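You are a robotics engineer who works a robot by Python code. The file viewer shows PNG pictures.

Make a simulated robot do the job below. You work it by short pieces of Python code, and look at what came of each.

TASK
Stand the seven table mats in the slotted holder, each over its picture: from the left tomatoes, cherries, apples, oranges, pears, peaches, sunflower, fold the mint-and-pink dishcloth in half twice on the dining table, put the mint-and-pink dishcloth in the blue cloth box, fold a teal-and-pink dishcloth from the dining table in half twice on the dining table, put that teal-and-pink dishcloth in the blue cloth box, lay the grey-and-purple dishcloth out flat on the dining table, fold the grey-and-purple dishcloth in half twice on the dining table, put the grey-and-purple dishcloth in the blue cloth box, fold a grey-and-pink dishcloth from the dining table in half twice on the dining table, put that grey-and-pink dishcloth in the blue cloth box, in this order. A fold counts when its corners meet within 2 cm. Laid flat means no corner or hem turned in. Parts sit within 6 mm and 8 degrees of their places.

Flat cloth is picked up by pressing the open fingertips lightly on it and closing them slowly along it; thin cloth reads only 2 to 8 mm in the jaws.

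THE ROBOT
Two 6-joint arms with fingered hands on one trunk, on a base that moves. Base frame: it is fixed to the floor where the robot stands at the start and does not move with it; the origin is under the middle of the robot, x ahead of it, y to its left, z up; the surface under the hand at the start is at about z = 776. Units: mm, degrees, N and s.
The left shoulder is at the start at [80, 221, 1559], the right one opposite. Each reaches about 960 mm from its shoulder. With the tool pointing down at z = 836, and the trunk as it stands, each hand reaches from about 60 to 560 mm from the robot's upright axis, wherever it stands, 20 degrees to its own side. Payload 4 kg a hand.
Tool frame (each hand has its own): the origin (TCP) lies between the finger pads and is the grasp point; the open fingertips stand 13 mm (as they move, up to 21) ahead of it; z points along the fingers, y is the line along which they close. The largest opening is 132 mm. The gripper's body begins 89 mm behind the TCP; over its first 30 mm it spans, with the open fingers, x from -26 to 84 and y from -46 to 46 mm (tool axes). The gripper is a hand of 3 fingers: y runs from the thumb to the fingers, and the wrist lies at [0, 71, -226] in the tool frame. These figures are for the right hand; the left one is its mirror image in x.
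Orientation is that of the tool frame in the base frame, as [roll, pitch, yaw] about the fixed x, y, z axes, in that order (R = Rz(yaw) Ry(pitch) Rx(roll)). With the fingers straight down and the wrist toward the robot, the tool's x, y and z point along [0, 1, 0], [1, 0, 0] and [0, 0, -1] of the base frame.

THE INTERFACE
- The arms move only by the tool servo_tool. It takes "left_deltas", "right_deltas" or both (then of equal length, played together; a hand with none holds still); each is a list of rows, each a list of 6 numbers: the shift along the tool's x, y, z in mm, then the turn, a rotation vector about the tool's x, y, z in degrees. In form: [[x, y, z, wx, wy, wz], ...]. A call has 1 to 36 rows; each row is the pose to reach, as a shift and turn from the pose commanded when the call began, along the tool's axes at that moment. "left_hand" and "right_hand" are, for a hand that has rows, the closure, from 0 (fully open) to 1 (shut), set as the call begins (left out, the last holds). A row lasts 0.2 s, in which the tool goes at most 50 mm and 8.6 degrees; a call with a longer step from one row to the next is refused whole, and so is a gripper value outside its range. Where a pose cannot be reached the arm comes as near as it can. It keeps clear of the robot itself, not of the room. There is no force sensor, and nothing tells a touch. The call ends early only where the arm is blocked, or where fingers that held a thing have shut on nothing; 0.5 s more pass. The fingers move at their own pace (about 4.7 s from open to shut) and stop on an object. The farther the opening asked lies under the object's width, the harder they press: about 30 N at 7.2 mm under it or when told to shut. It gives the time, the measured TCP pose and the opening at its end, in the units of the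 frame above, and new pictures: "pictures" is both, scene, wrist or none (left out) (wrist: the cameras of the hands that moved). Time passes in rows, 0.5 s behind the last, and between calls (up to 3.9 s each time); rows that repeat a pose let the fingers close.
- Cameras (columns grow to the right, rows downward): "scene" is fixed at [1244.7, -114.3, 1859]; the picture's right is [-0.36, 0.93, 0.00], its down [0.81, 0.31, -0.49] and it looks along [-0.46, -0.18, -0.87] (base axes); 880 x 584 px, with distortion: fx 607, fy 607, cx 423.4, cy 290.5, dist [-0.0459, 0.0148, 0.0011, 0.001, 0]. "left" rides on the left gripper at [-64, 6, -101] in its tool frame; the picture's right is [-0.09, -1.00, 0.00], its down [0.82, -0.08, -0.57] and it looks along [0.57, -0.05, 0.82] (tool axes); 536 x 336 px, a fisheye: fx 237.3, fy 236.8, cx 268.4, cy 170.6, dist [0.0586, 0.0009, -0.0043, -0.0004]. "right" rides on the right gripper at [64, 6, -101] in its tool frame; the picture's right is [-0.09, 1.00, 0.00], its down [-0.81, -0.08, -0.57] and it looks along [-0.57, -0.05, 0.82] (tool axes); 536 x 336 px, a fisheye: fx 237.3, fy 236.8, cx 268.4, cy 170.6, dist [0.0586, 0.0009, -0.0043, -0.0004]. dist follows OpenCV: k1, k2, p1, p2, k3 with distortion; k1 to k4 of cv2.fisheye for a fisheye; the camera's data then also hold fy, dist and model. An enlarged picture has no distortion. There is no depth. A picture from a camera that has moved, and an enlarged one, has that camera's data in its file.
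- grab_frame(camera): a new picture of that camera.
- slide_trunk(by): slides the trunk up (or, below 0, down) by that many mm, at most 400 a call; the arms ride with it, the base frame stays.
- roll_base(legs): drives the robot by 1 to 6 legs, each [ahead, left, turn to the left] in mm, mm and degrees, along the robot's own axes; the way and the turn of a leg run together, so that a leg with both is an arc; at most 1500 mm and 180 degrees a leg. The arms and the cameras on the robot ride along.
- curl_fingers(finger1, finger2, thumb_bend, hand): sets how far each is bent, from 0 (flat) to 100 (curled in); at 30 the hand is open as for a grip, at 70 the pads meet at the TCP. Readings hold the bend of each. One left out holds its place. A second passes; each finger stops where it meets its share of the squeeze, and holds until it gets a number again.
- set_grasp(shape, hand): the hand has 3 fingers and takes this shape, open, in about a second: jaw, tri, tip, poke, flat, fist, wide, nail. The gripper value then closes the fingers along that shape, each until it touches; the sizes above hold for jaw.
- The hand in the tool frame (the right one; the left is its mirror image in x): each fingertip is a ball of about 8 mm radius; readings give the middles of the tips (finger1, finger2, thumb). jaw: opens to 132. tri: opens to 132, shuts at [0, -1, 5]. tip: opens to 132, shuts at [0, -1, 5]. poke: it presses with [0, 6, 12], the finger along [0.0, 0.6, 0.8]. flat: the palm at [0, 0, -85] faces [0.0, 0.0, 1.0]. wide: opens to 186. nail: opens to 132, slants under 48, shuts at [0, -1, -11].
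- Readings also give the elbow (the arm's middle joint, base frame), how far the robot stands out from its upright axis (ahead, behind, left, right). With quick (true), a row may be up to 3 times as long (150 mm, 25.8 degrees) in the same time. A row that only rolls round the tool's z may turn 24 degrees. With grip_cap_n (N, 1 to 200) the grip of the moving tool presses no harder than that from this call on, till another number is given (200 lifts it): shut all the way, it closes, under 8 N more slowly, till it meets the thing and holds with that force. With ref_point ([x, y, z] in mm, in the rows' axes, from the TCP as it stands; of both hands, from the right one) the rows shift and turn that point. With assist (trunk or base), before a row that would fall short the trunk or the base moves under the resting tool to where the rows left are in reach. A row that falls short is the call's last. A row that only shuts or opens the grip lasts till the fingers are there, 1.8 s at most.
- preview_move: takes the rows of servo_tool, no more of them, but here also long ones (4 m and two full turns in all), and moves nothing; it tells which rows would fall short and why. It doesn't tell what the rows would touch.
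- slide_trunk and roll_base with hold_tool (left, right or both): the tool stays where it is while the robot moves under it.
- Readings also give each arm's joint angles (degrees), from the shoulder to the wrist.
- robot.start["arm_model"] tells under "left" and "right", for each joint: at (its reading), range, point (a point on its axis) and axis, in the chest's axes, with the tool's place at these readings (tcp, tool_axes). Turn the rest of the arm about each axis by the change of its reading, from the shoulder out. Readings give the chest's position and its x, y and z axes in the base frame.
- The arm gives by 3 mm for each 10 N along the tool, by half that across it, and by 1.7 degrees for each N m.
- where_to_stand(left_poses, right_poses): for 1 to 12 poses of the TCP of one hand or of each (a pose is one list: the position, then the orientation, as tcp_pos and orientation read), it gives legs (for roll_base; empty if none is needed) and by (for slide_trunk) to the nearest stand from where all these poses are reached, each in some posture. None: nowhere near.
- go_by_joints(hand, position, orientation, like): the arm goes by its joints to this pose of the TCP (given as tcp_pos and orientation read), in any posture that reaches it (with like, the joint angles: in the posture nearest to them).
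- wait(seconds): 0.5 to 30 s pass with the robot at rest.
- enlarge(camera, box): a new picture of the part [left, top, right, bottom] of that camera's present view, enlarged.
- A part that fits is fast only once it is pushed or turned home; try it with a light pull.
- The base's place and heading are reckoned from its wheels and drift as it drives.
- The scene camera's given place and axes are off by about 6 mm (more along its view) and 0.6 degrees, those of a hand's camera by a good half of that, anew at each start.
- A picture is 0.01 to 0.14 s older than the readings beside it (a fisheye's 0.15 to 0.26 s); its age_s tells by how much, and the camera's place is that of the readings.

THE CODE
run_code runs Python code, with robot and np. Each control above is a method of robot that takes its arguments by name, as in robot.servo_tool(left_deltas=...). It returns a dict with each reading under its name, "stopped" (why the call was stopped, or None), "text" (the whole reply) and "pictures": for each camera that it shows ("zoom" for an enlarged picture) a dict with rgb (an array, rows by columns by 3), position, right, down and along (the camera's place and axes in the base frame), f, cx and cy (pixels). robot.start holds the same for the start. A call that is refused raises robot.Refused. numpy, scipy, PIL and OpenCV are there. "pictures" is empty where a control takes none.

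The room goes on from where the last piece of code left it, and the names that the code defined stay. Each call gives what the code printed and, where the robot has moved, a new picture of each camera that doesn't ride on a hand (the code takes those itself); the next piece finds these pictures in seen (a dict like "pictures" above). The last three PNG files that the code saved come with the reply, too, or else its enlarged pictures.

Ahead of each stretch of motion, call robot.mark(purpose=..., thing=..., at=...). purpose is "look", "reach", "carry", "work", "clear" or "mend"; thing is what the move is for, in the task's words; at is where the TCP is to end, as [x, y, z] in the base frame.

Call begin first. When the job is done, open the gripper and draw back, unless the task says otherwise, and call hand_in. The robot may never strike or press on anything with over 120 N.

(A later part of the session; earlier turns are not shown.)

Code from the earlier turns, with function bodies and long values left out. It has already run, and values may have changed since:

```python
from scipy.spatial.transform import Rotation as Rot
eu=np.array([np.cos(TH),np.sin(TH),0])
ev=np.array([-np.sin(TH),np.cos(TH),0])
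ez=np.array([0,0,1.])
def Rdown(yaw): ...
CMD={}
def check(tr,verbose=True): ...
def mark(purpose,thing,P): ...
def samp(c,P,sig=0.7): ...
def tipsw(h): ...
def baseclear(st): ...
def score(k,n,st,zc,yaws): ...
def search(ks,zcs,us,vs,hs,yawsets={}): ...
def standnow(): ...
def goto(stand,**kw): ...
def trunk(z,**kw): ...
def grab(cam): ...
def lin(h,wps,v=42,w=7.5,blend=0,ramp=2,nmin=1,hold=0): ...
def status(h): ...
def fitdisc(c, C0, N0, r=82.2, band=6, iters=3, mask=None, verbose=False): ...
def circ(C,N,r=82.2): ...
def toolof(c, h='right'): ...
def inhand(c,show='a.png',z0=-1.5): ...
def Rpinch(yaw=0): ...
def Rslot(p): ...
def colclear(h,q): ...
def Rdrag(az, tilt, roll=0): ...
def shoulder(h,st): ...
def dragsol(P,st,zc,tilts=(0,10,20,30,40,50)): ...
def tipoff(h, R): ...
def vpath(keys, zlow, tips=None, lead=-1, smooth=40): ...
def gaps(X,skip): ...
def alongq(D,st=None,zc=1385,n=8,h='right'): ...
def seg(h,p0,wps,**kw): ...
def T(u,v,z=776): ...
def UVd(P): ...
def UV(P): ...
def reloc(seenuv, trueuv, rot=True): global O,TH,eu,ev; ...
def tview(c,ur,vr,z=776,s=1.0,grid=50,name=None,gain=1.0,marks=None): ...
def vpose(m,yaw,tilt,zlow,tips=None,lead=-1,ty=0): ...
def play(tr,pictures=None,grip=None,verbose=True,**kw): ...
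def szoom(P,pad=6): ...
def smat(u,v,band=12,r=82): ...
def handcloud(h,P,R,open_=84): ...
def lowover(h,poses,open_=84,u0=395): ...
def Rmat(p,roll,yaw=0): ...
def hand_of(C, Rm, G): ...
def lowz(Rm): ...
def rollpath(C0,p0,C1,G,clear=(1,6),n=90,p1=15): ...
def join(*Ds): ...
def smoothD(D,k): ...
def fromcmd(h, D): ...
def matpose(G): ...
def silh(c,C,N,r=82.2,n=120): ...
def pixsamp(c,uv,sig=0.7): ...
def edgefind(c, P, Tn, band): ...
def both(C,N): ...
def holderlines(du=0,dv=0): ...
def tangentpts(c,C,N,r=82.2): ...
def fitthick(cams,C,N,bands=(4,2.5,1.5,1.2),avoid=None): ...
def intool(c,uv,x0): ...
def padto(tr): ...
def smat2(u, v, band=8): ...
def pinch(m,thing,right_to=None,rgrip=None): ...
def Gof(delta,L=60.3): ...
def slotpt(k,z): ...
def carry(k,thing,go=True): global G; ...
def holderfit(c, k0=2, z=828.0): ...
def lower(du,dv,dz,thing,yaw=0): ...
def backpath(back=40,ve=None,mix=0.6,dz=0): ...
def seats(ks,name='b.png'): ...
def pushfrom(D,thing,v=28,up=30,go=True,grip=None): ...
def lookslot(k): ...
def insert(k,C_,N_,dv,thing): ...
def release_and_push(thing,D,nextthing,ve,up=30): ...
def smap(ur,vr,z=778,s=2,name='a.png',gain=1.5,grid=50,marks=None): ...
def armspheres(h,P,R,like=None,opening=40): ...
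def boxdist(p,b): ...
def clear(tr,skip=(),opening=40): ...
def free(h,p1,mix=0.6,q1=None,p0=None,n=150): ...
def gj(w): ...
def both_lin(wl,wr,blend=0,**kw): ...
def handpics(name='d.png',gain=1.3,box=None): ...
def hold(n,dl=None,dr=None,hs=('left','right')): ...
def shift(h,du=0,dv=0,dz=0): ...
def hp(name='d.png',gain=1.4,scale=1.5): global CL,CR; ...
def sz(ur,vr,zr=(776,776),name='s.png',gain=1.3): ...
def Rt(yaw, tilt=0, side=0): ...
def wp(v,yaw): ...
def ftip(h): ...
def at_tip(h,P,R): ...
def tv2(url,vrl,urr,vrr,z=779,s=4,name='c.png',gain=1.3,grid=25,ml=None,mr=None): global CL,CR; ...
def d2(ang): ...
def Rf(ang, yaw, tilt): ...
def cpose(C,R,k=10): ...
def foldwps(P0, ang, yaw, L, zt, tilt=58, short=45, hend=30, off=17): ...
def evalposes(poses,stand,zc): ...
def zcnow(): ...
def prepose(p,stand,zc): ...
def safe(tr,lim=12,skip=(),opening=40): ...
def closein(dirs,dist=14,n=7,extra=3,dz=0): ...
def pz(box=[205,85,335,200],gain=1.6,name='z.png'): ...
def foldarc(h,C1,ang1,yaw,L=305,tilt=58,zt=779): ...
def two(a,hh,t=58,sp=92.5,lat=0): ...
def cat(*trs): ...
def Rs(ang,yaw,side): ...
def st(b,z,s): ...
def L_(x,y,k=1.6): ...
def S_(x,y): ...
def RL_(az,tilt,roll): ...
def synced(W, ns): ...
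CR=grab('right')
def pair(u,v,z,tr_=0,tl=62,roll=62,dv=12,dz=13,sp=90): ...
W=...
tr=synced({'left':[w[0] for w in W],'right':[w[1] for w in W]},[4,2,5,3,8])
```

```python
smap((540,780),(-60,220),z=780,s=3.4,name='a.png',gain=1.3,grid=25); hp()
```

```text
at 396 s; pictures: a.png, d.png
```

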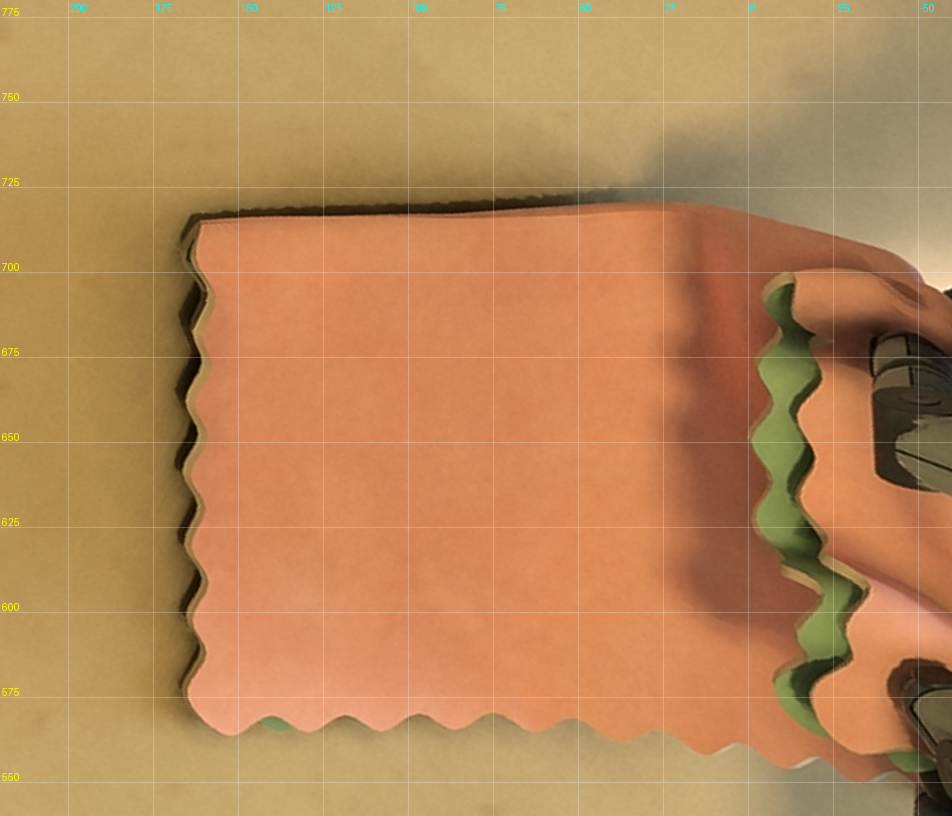

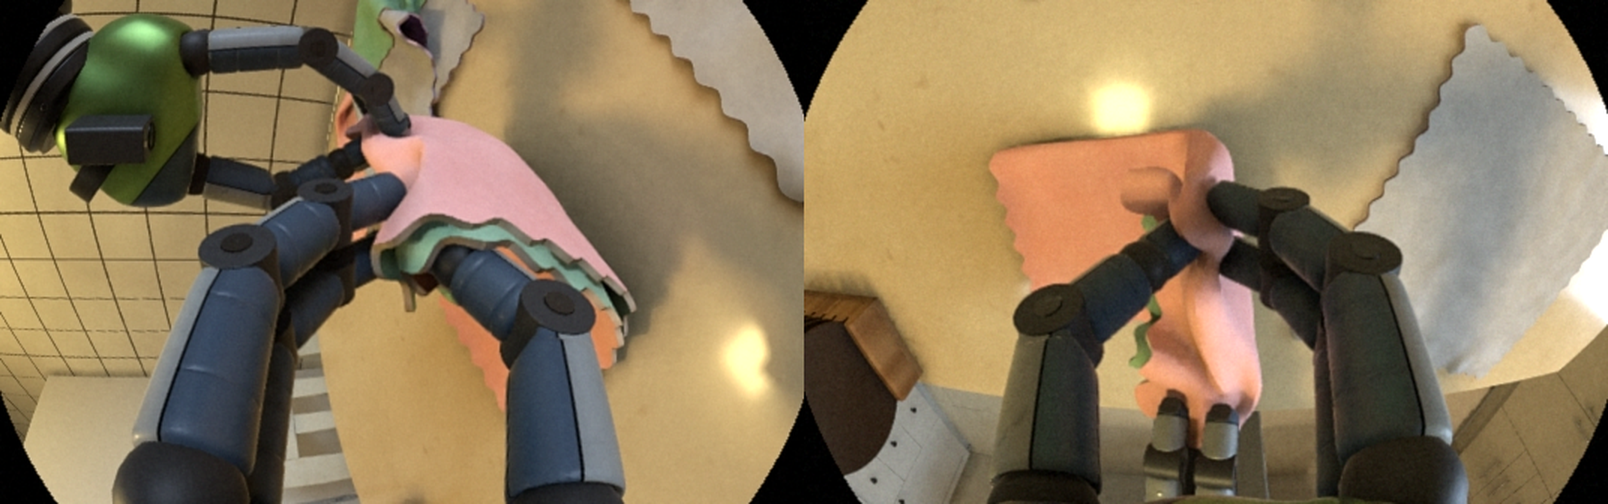

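```python
ang=1.0; A=d2(ang); B=d2(ang+90)
wr=[(T(698,42,850),Rf(ang,-90,1)),(T(690,86,806),Rf(ang,-90,0))]
wl=[(T(602,60,864),RL_(1,66,72)),(T(589,110,820),RL_(1,62,66))]
tr=synced({'left':wl,'right':wr},[4,5]); check(tr)
if safe(tr,opening=8):
    mark('work','mint-and-pink dishcloth',wr[-1][0]); play(tr)
```

```text
left 9 rows; q end [-35.5 -13.6 107.5   2.4 -65.4  43.7] min [-49.5 -13.6 107.5 -15.  -77.5  43.7] max [-35.5  -3.7 108.6   2.4 -65.4  50. ] maxstep 3.0 elbow/wrist end [115.3 295.9 997.1 419.9 136.5 982.8] low z [993.7 982.8]
right 9 rows; q end [-13.2  19.3  77.3  37.7 -82.3 109.6] min [-13.2  18.2  77.3  37.7 -97.2 108.4] max [ -5.8  19.3  91.2  39.4 -82.3 110. ] maxstep 2.4 elbow/wrist end [ 370.1 -108.4 1029.5  691.3   14.8 1031.5] low z [1026.5 1031.5]
clear: {'table left': 17, 'table right': 51, 'arms': 22}
left at [590.3 109.3 819.5] err [ 1.3 -0.7 -0.5] ang [-0.2 -0.1 -0.2] w 0.0 t 397.8
right at [689.4  87.  806. ] err [-0.6  1.   0. ] ang [-0.   0.2 -0. ] w 0.0 t 397.8
at 398 s; pictures: scene
```

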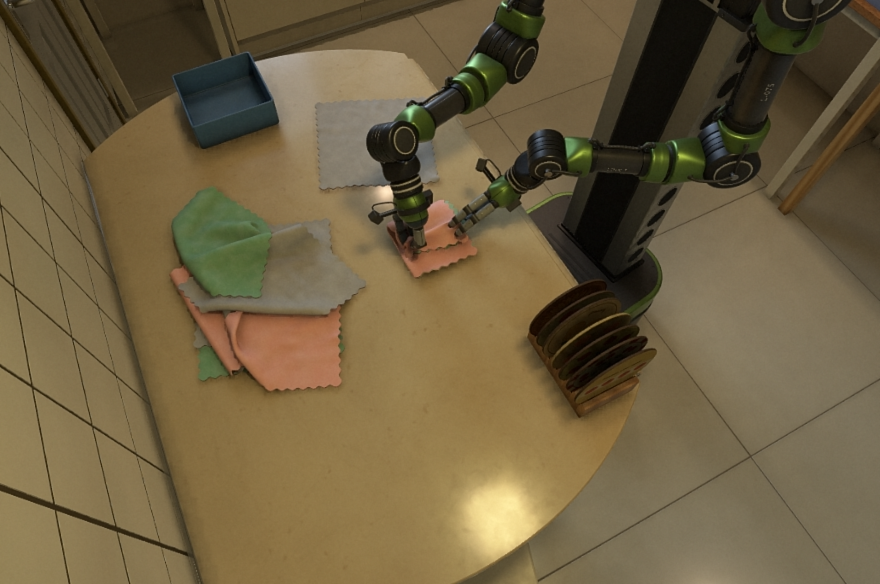

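```python
smap((540,780),(-60,220),z=780,s=3.4,name='a.png',gain=1.3,grid=25); hp()
tview(CR,(540,780),(-60,220),z=786,s=3.4,name='b.png',gain=1.2,grid=25);
```

```text
at 398 s; pictures: a.png, d.png, b.png
```

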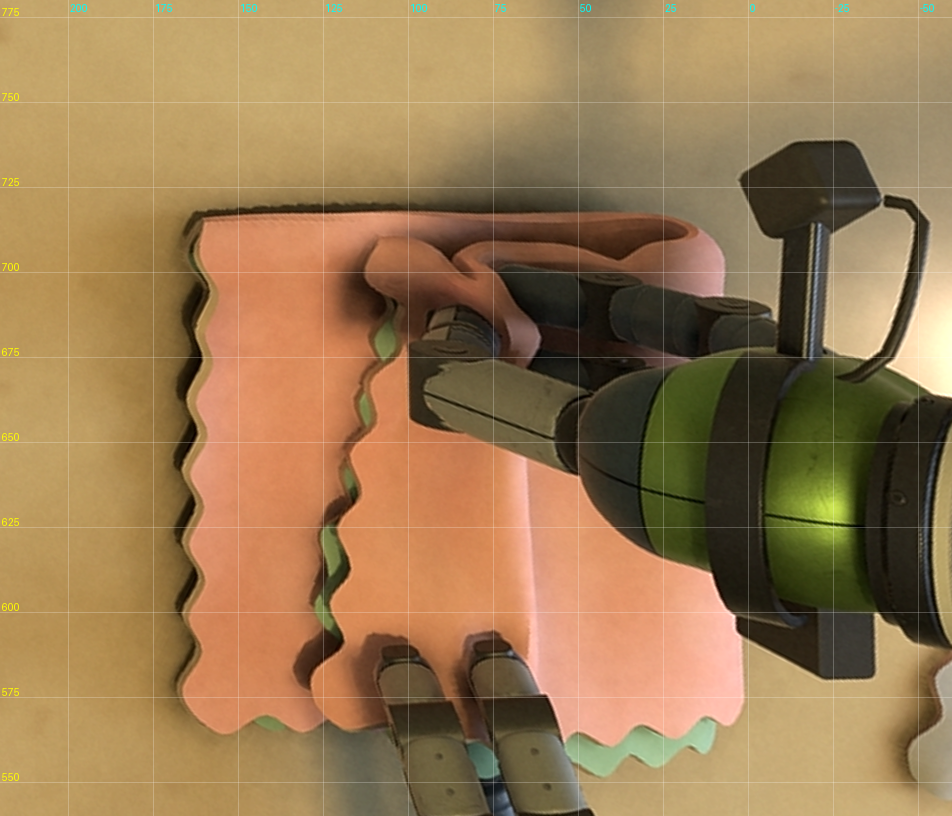

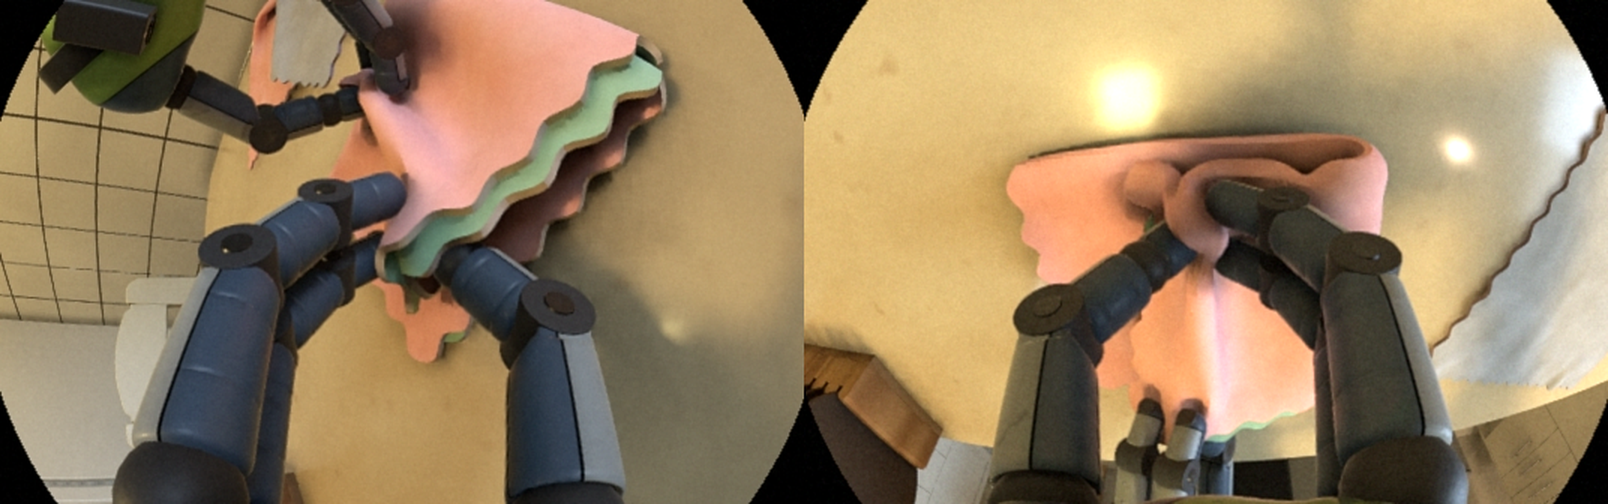

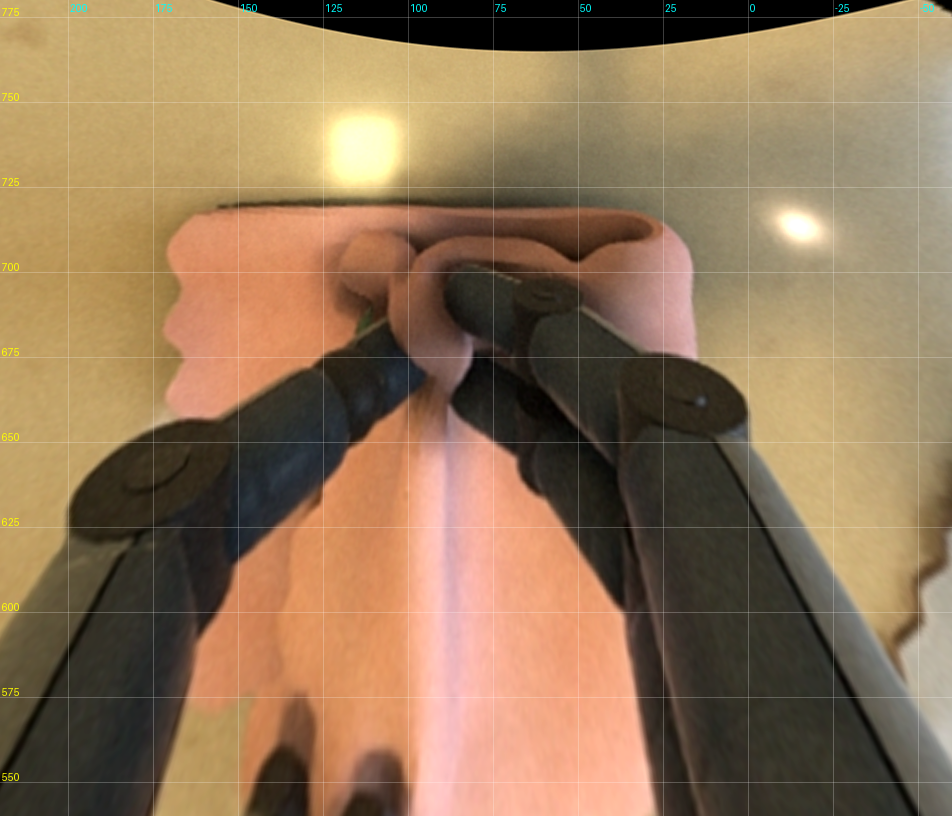

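```python
tr=both_lin([shift('left',-3,5,-2)],[shift('right',2,2,-1)],v=6); play(tr,verbose=False)
Rl=CMD['left'][1]; Rr=CMD['right'][1]; Pl=CMD['left'][0]; Pr=CMD['right'][0]
mark('clear','mint-and-pink dishcloth',Pr+60*ez)
wl=[(Pl,Rl),(Pl-2*ez-14*eu,Rl),(Pl-1*ez-42*eu+3*ev,Rl),(T(520,150,860),RL_(1,45,40))]
wr=[(Pr,Rr),(Pr+2*ez,Rr),(Pr+16*ez,Rr),(Pr+75*ez+20*eu-10*ev,Rr)]
tr=synced({'left':wl,'right':wr},[4,3,3,5]); check(tr)
if safe(tr,lim=4,opening=24): play(tr,grip={'left':gj(22),'right':gj(50)})
```

```text
left 15 rows; q end [-24.7 -21.1 124.8  23.6 -79.7  56.5] min [-38.5 -21.9 107.7   0.8 -79.7  43. ] max [-24.7 -14.3 124.8  23.6 -63.6  56.5] maxstep 6.8 elbow/wrist end [  65.3  301.3 1006.8  391.7  202.3 1051.6] low z [997.7 978.8]
right 15 rows; q end [-11.4  23.4  83.4  37.8 -91.5 114.5] min [-13.2  19.8  76.4  37.5 -91.5 109.4] max [-11.4  23.4  83.4  37.8 -81.9 114.5] maxstep 2.0 elbow/wrist end [ 394.  -104.6 1042.2  713.3    7.  1105.5] low z [1031.1 1030.5]
clear: {'table left': 13, 'table right': 50}
Traceback (most recent call last):
  File "code213", line 7, in <module>
    if safe(tr,lim=4,opening=24): play(tr,grip={'left':gj(22),'right':gj(50)})
                                  ~~~~^^^^^^^^^^^^^^^^^^^^^^^^^^^^^^^^^^^^^^^^
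  File "code45", line 59, in play
    r=upd(robot.servo_tool(**a,**kw))
          ~~~~~~~~~~~~~~~~^^^^^^^^^^
Refused: row 13 steps farther than a row can; nothing moved
at 398 s; pictures: scene
```

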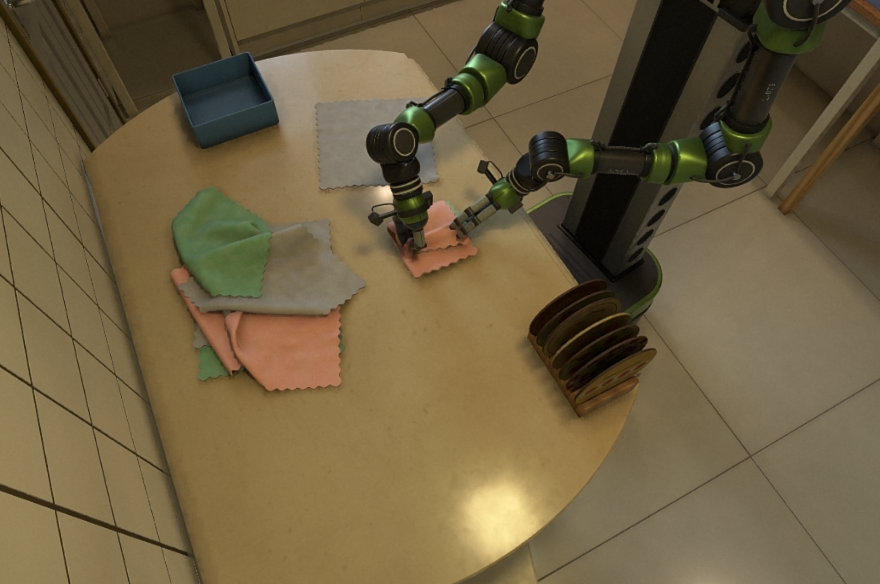

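```python
smap((540,750),(-10,200),z=784,s=4.5,name='a.png',gain=1.3,grid=25); hp()
tview(CR,(540,750),(-10,200),z=786,s=4.5,name='b.png',gain=1.2,grid=25);
```

```text
at 398 s; pictures: a.png, d.png, b.png
```

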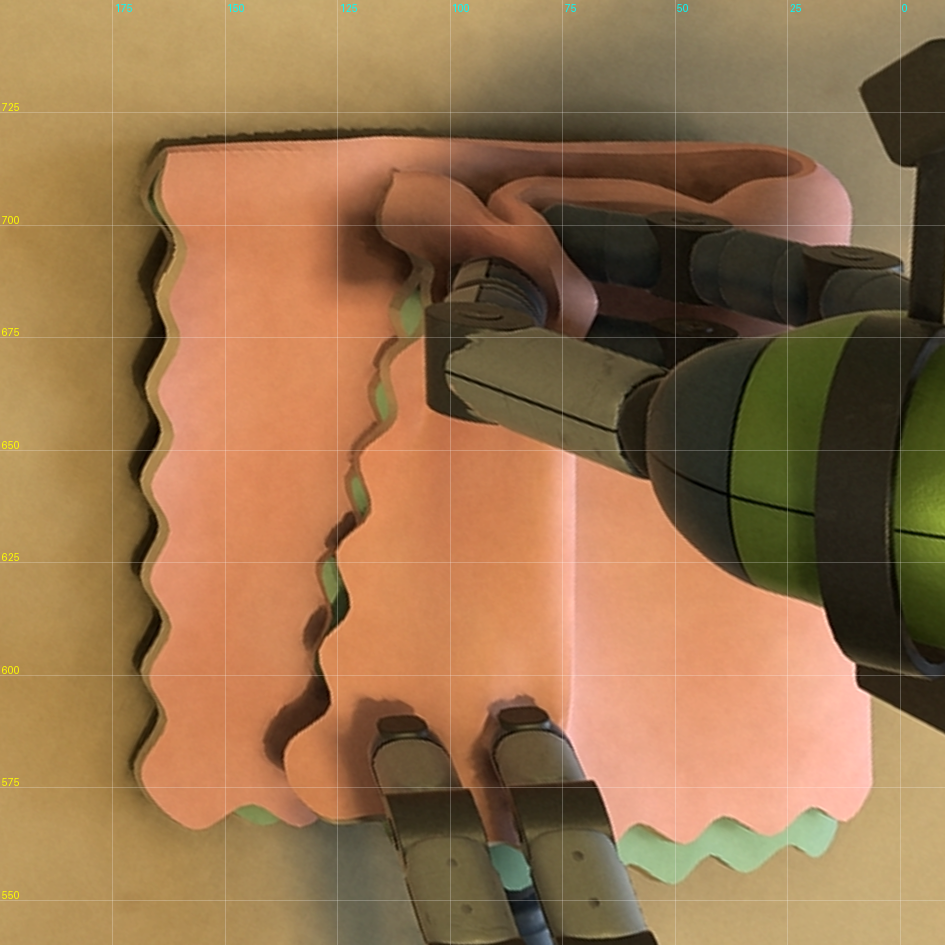

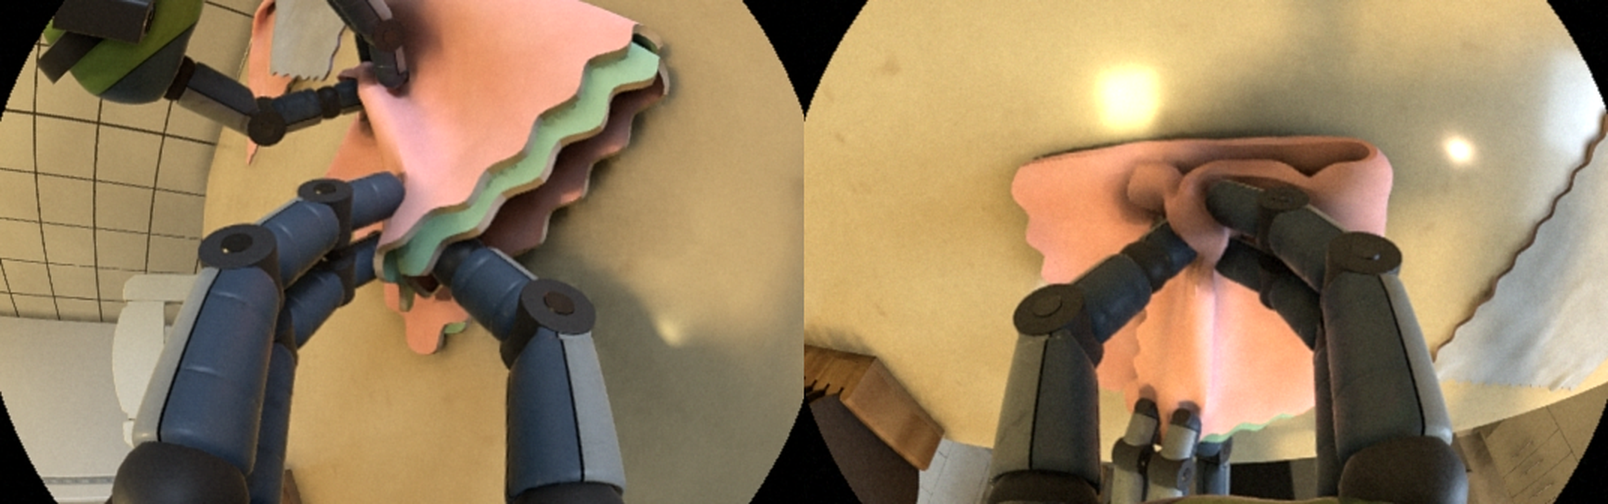

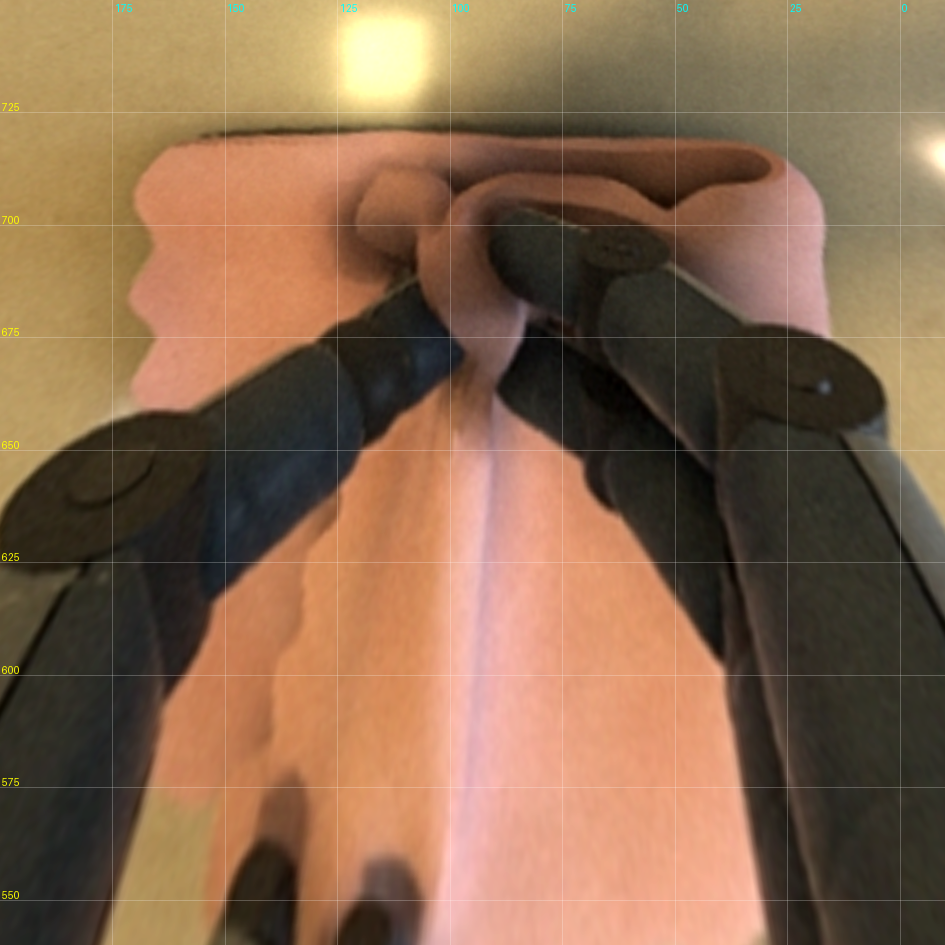

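```python
_synced=synced
def steps(tr):
    a=b=0
    for h,p in tr.items():
        q=[CMD[h]]+p
        for x,y in zip(q[:-1],q[1:]):
            a=max(a,np.linalg.norm(x[0]-y[0])); b=max(b,np.degrees(np.linalg.norm(Rot.from_matrix(x[1].T@y[1]).as_rotvec())))
    return a,b
def synced(W,ns):
    ns=list(ns)
    for k in range(20):
        tr=_synced(W,ns); a,b=steps(tr)
        if a<47 and b<8.2: return tr
        rates=[max(max(np.linalg.norm(w[i][0]-([CMD[h]]+w)[i][0])/47,np.degrees(np.linalg.norm(Rot.from_matrix(w[i][1].T@([CMD[h]]+w)[i][1]).as_rotvec()))/8.2) for h,w in W.items())/ns[i] for i in range(len(ns))]
        ns[int(np.argmax(rates))]+=1
    return tr
wr=[(Pr+1*ez,Rr),(Pr+3*ez,Rr),(Pr+18*ez,Rr),(Pr+75*ez+20*eu-10*ev,Rr)]
tr=synced({'right':wr},[4,4,3,4])
mark('clear','mint-and-pink dishcloth',wr[-1][0])
if safe(tr,lim=4,opening=24): play(tr,grip={'right':gj(56)})
```

```text
clear: {'table left': 15, 'table right': 50}
right at [712.   78.8 879.6] err [-0.   0.8 -0.4] ang [ 0.1  0.2 -0. ] w 55.7 t 402.7
at 403 s; pictures: scene
```

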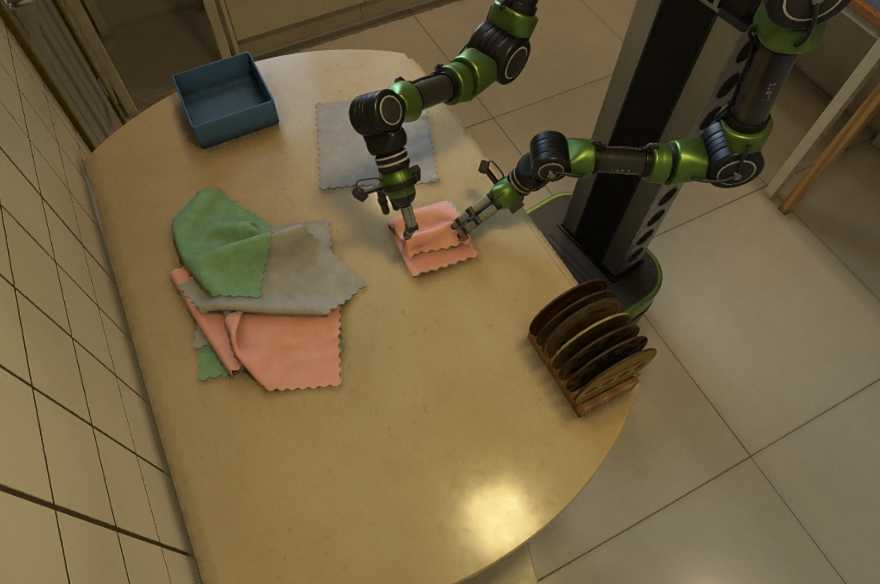

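```python
smap((540,750),(-10,200),z=784,s=4.5,name='a.png',gain=1.3,grid=25); hp()
```

```text
at 403 s; pictures: a.png, d.png
```

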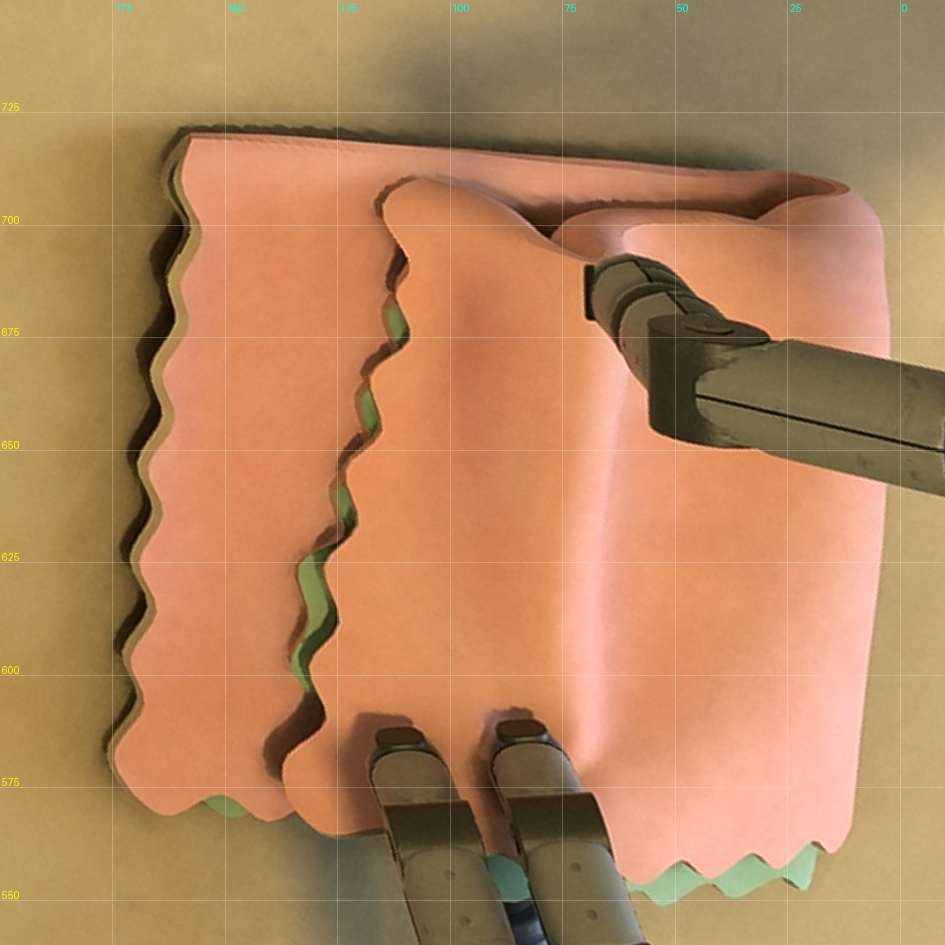

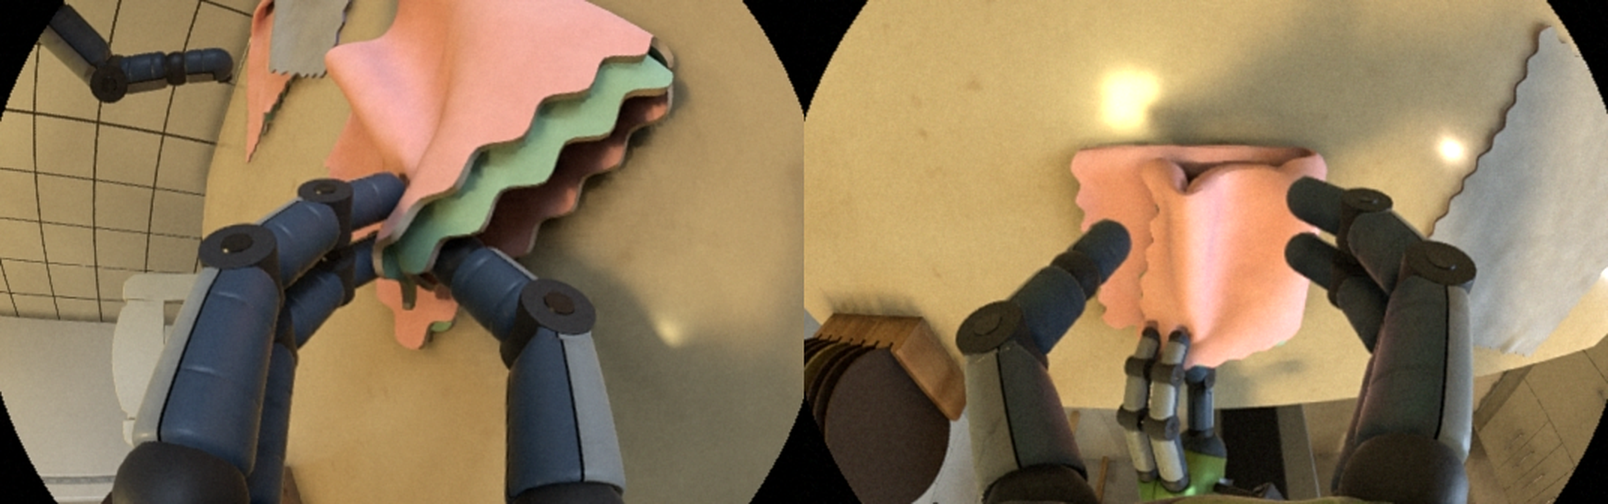

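```python
tr=synced({'left':[(T(592,112,850),RL_(0,78,70))]},[6]); check(tr)
if safe(tr,lim=8,opening=8):
    mark('mend','mint-and-pink dishcloth',tr['left'][-1][0]); play(tr)
```

```text
left 6 rows; q end [-38.9 -18.  107.5 -10.1 -49.3  45.8] min [-38.9 -18.  107.5 -10.1 -63.8  43.1] max [-35.3 -14.7 108.1   1.8 -49.3  45.8] maxstep 4.0 elbow/wrist end [  92.8  313.4 1001.9  385.4  137.   961.7] low z [998.  961.7]
clear: {'table left': 16}
left at [592.3 111.  849.5] err [ 0.3 -1.  -0.5] ang [ 0.3 -0.   0. ] w 0.0 t 404.3
at 404 s; pictures: scene
```

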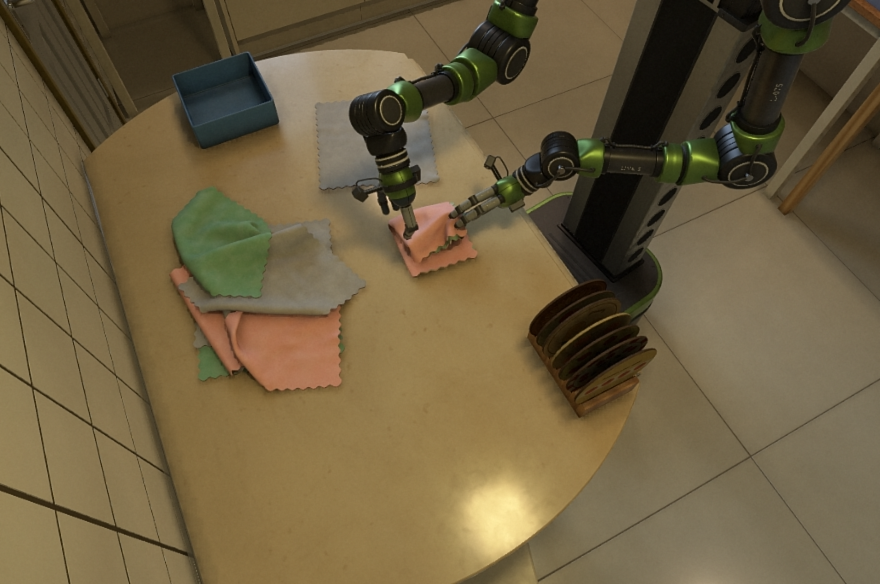

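```python
smap((540,750),(-10,200),z=784,s=4.5,name='a.png',gain=1.3,grid=25); hp()
```

```text
at 404 s; pictures: a.png, d.png
```

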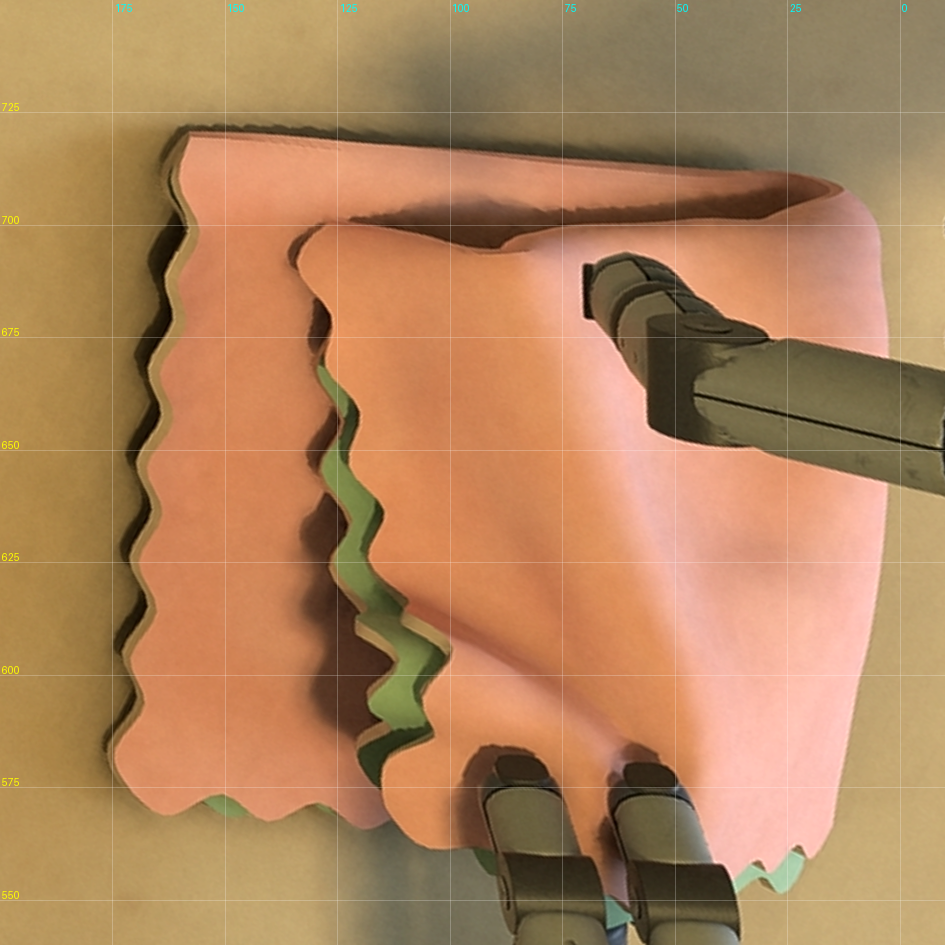

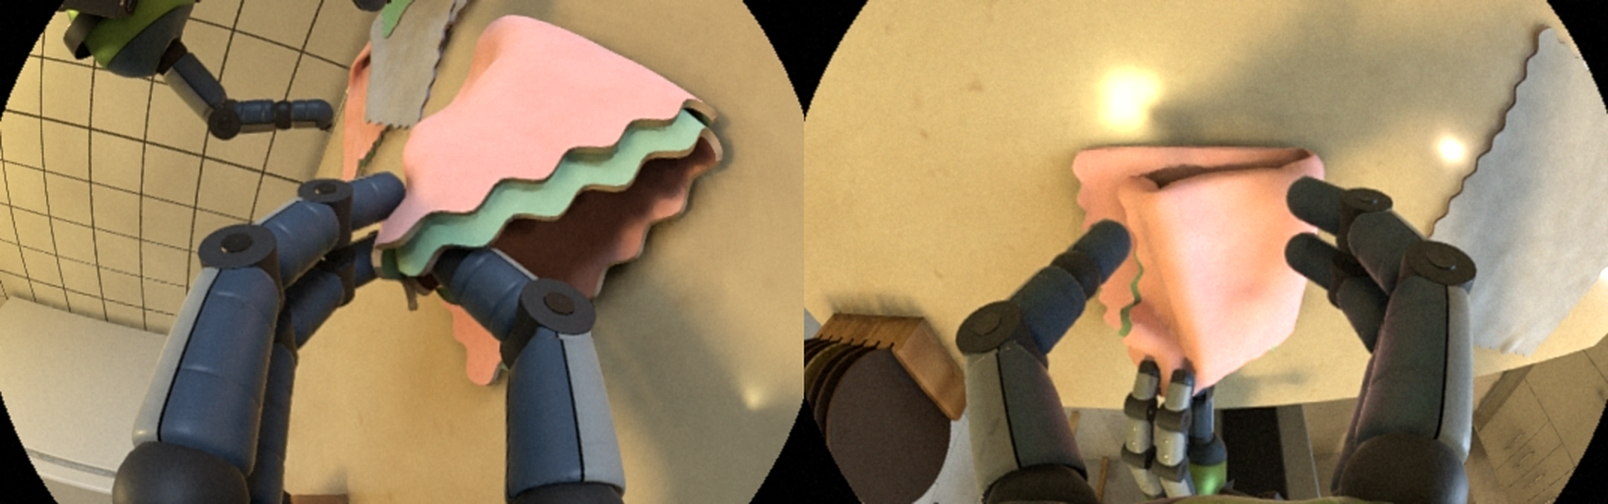

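```python
Rr=Rdown(-106); PS=T(681,91,797.2)
wl=[(T(593,120,832),RL_(-3,68,68)),(T(593,124,818),RL_(-4,62,66))]
wr=[(PS+40*ez,Rr),(PS+20*ez,Rr)]
tr=synced({'left':wl,'right':wr},[4,3]); check(tr)
if safe(tr,lim=8,opening=30):
    mark('mend','mint-and-pink dishcloth',PS); play(tr)
```

```text
left 7 rows; q end [-29.8 -14.4 107.9   7.9 -66.   32. ] min [-38.1 -17.8 107.8  -8.1 -66.   32. ] max [-29.8 -14.4 108.7   7.9 -50.5  43.9] maxstep 4.3 elbow/wrist end [108.1 293.8 997.7 426.7 165.  980.8] low z [997.7 964.2]
right 7 rows; q end [-15.2  15.3  84.8  31.3 -74.4 127.5] min [-15.2  15.3  84.7  30.9 -89.2 117.2] max [-12.   21.9  88.2  36.8 -74.4 129. ] maxstep 5.6 elbow/wrist end [ 345.7 -111.9 1019.4  661.6   22.5 1042.6] low z [1019.4 1042.6]
clear: {'table left': 14}
left at [593.8 123.6 818.1] err [ 0.8 -0.4  0.1] ang [0.  0.1 0.1] w 0.0 t 406.4
right at [681.   92.1 816.4] err [-0.   1.1 -0.8] ang [-0.  -0.2 -0.2] w 55.7 t 406.4
at 406 s; pictures: scene
```

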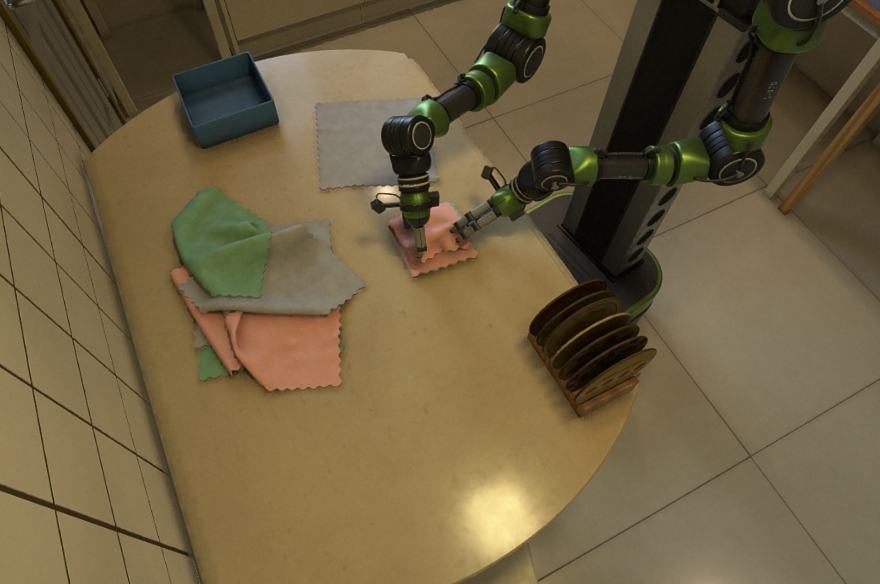

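```python
tp=UV(tipsw('right')); print(tp)
smap((540,750),(-10,200),z=788,s=4.5,name='a.png',gain=1.3,grid=25,marks=tp); hp()
tview(CR,(540,750),(-10,200),z=790,s=4.5,name='b.png',gain=1.2,grid=25,marks=tp);
```

```text
[[683.4  54.5 812.5]
 [659.6  60.4 809.3]
 [691.4 126.8 812.4]]
at 406 s; pictures: a.png, d.png, b.png
```

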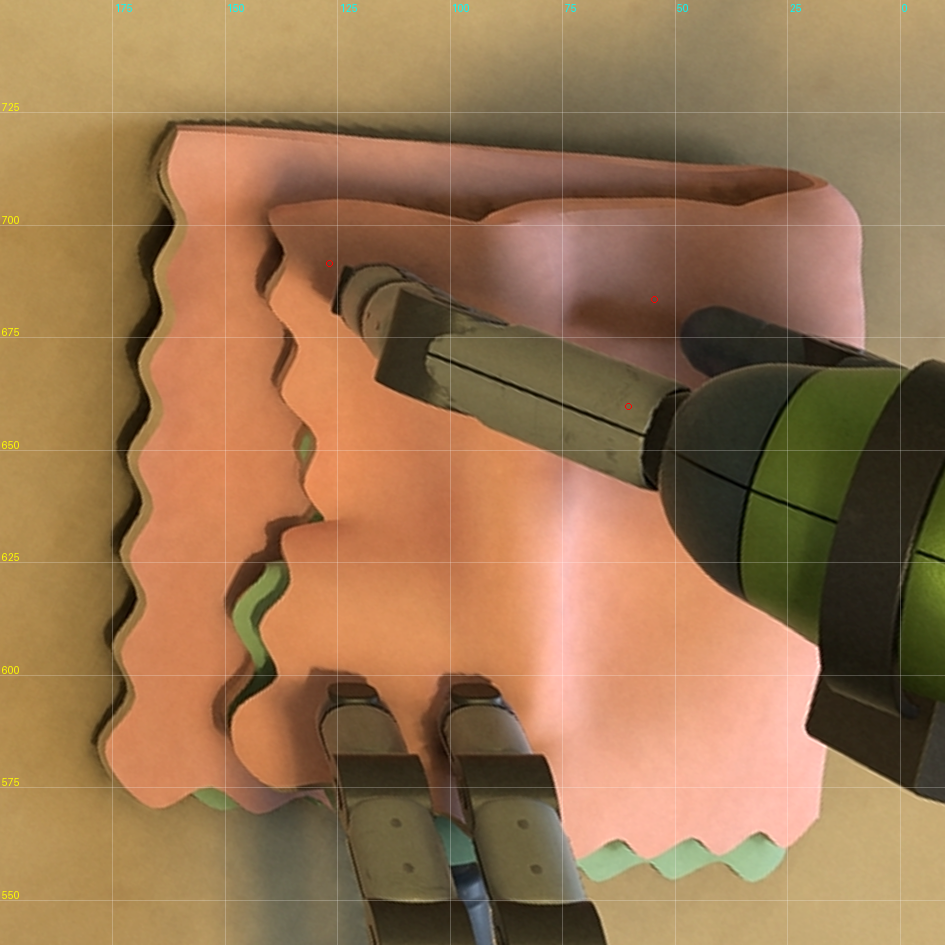

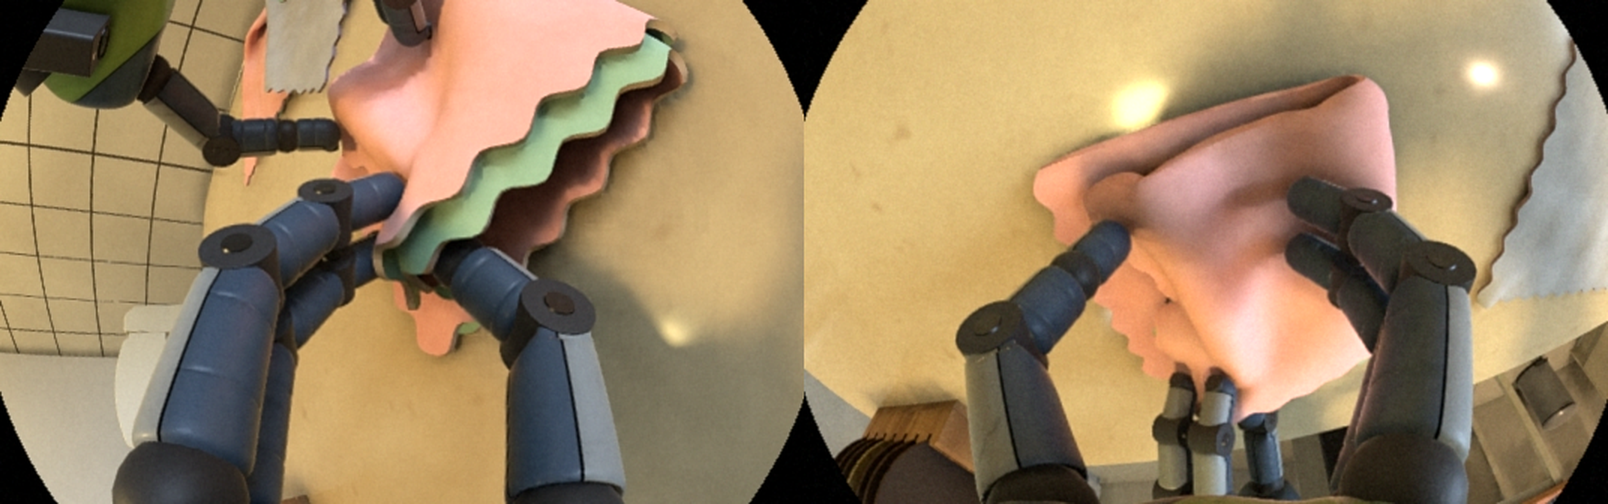

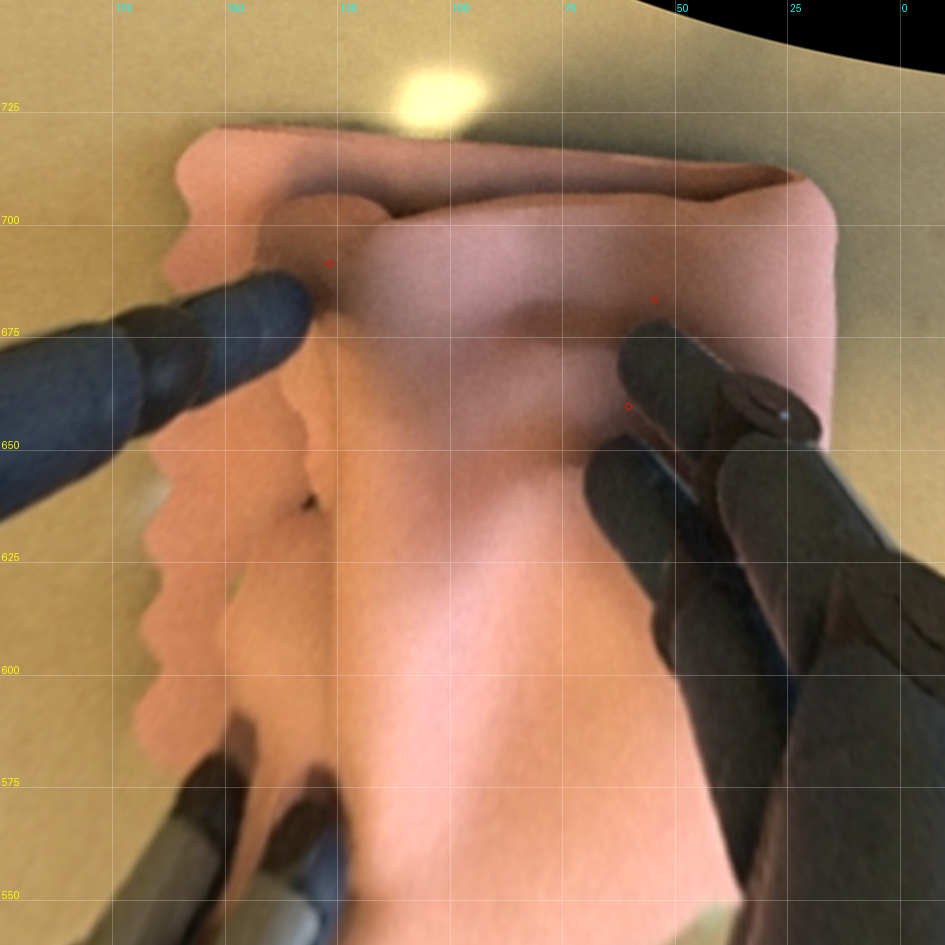

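```python
PS=T(681,91,797.8)
play(lin('right',[(PS,Rr)],v=8)); status('right')
F0=PS+Rr@np.array([0,36,0])
R1=Rdown(-113); P1=F0-R1@np.array([0,48.5,0])
n=5
tr={'right':[(PS+(P1-PS)*min(1,(i+1)/n),Rdown(-106-7*min(1,(i+1)/n))) for i in range(n+2)]}
mark('work','mint-and-pink dishcloth',P1)
play(tr,grip={'right':gj(81)}); status('right')
```

```text
right at [680.9  91.6 798.2] err [-0.1  0.6  0.4] ang [-0.1 -0.2 -0.2] w 55.9 t 407.8
right tips [[12.6, 35.6, 3.9], [-11.9, 35.6, 5.5], [0.6, -36.2, 4.0]] low z [786.3 784.8 785.1] bend [53.0, 53.0, 53.0]
right at [690.1 101.6 797.8] err [0.1 0.5 0. ] ang [-0.  -0.1 -0. ] w 53.0 t 409.5
right tips [[12.6, 35.5, 4.9], [-11.4, 35.3, 4.7], [0.3, -33.9, 2.6]] low z [784.9 785.1 786.2] bend [54.0, 54.0, 54.0]
at 410 s; pictures: scene
```

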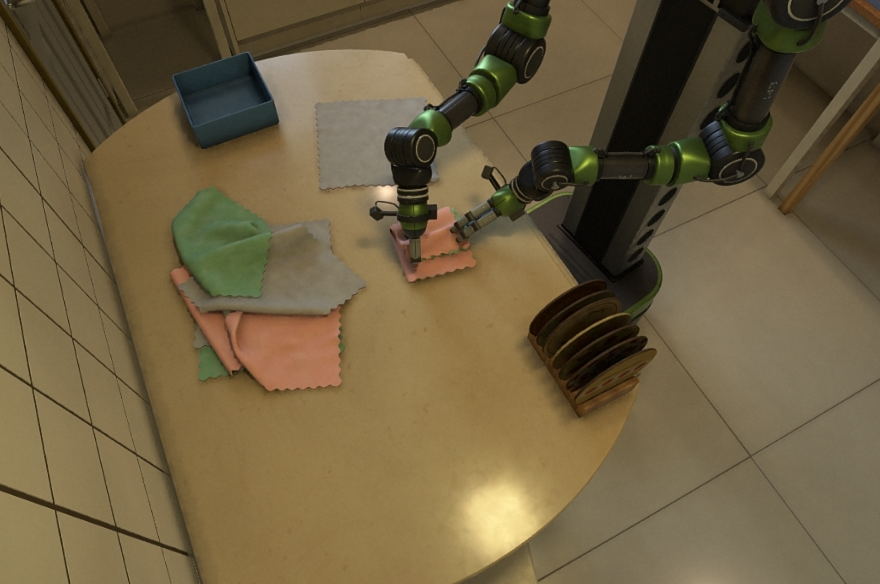

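```python
smap((540,750),(-10,200),z=788,s=4.5,name='a.png',gain=1.3,grid=25); hp()
```

```text
at 410 s; pictures: a.png, d.png
```

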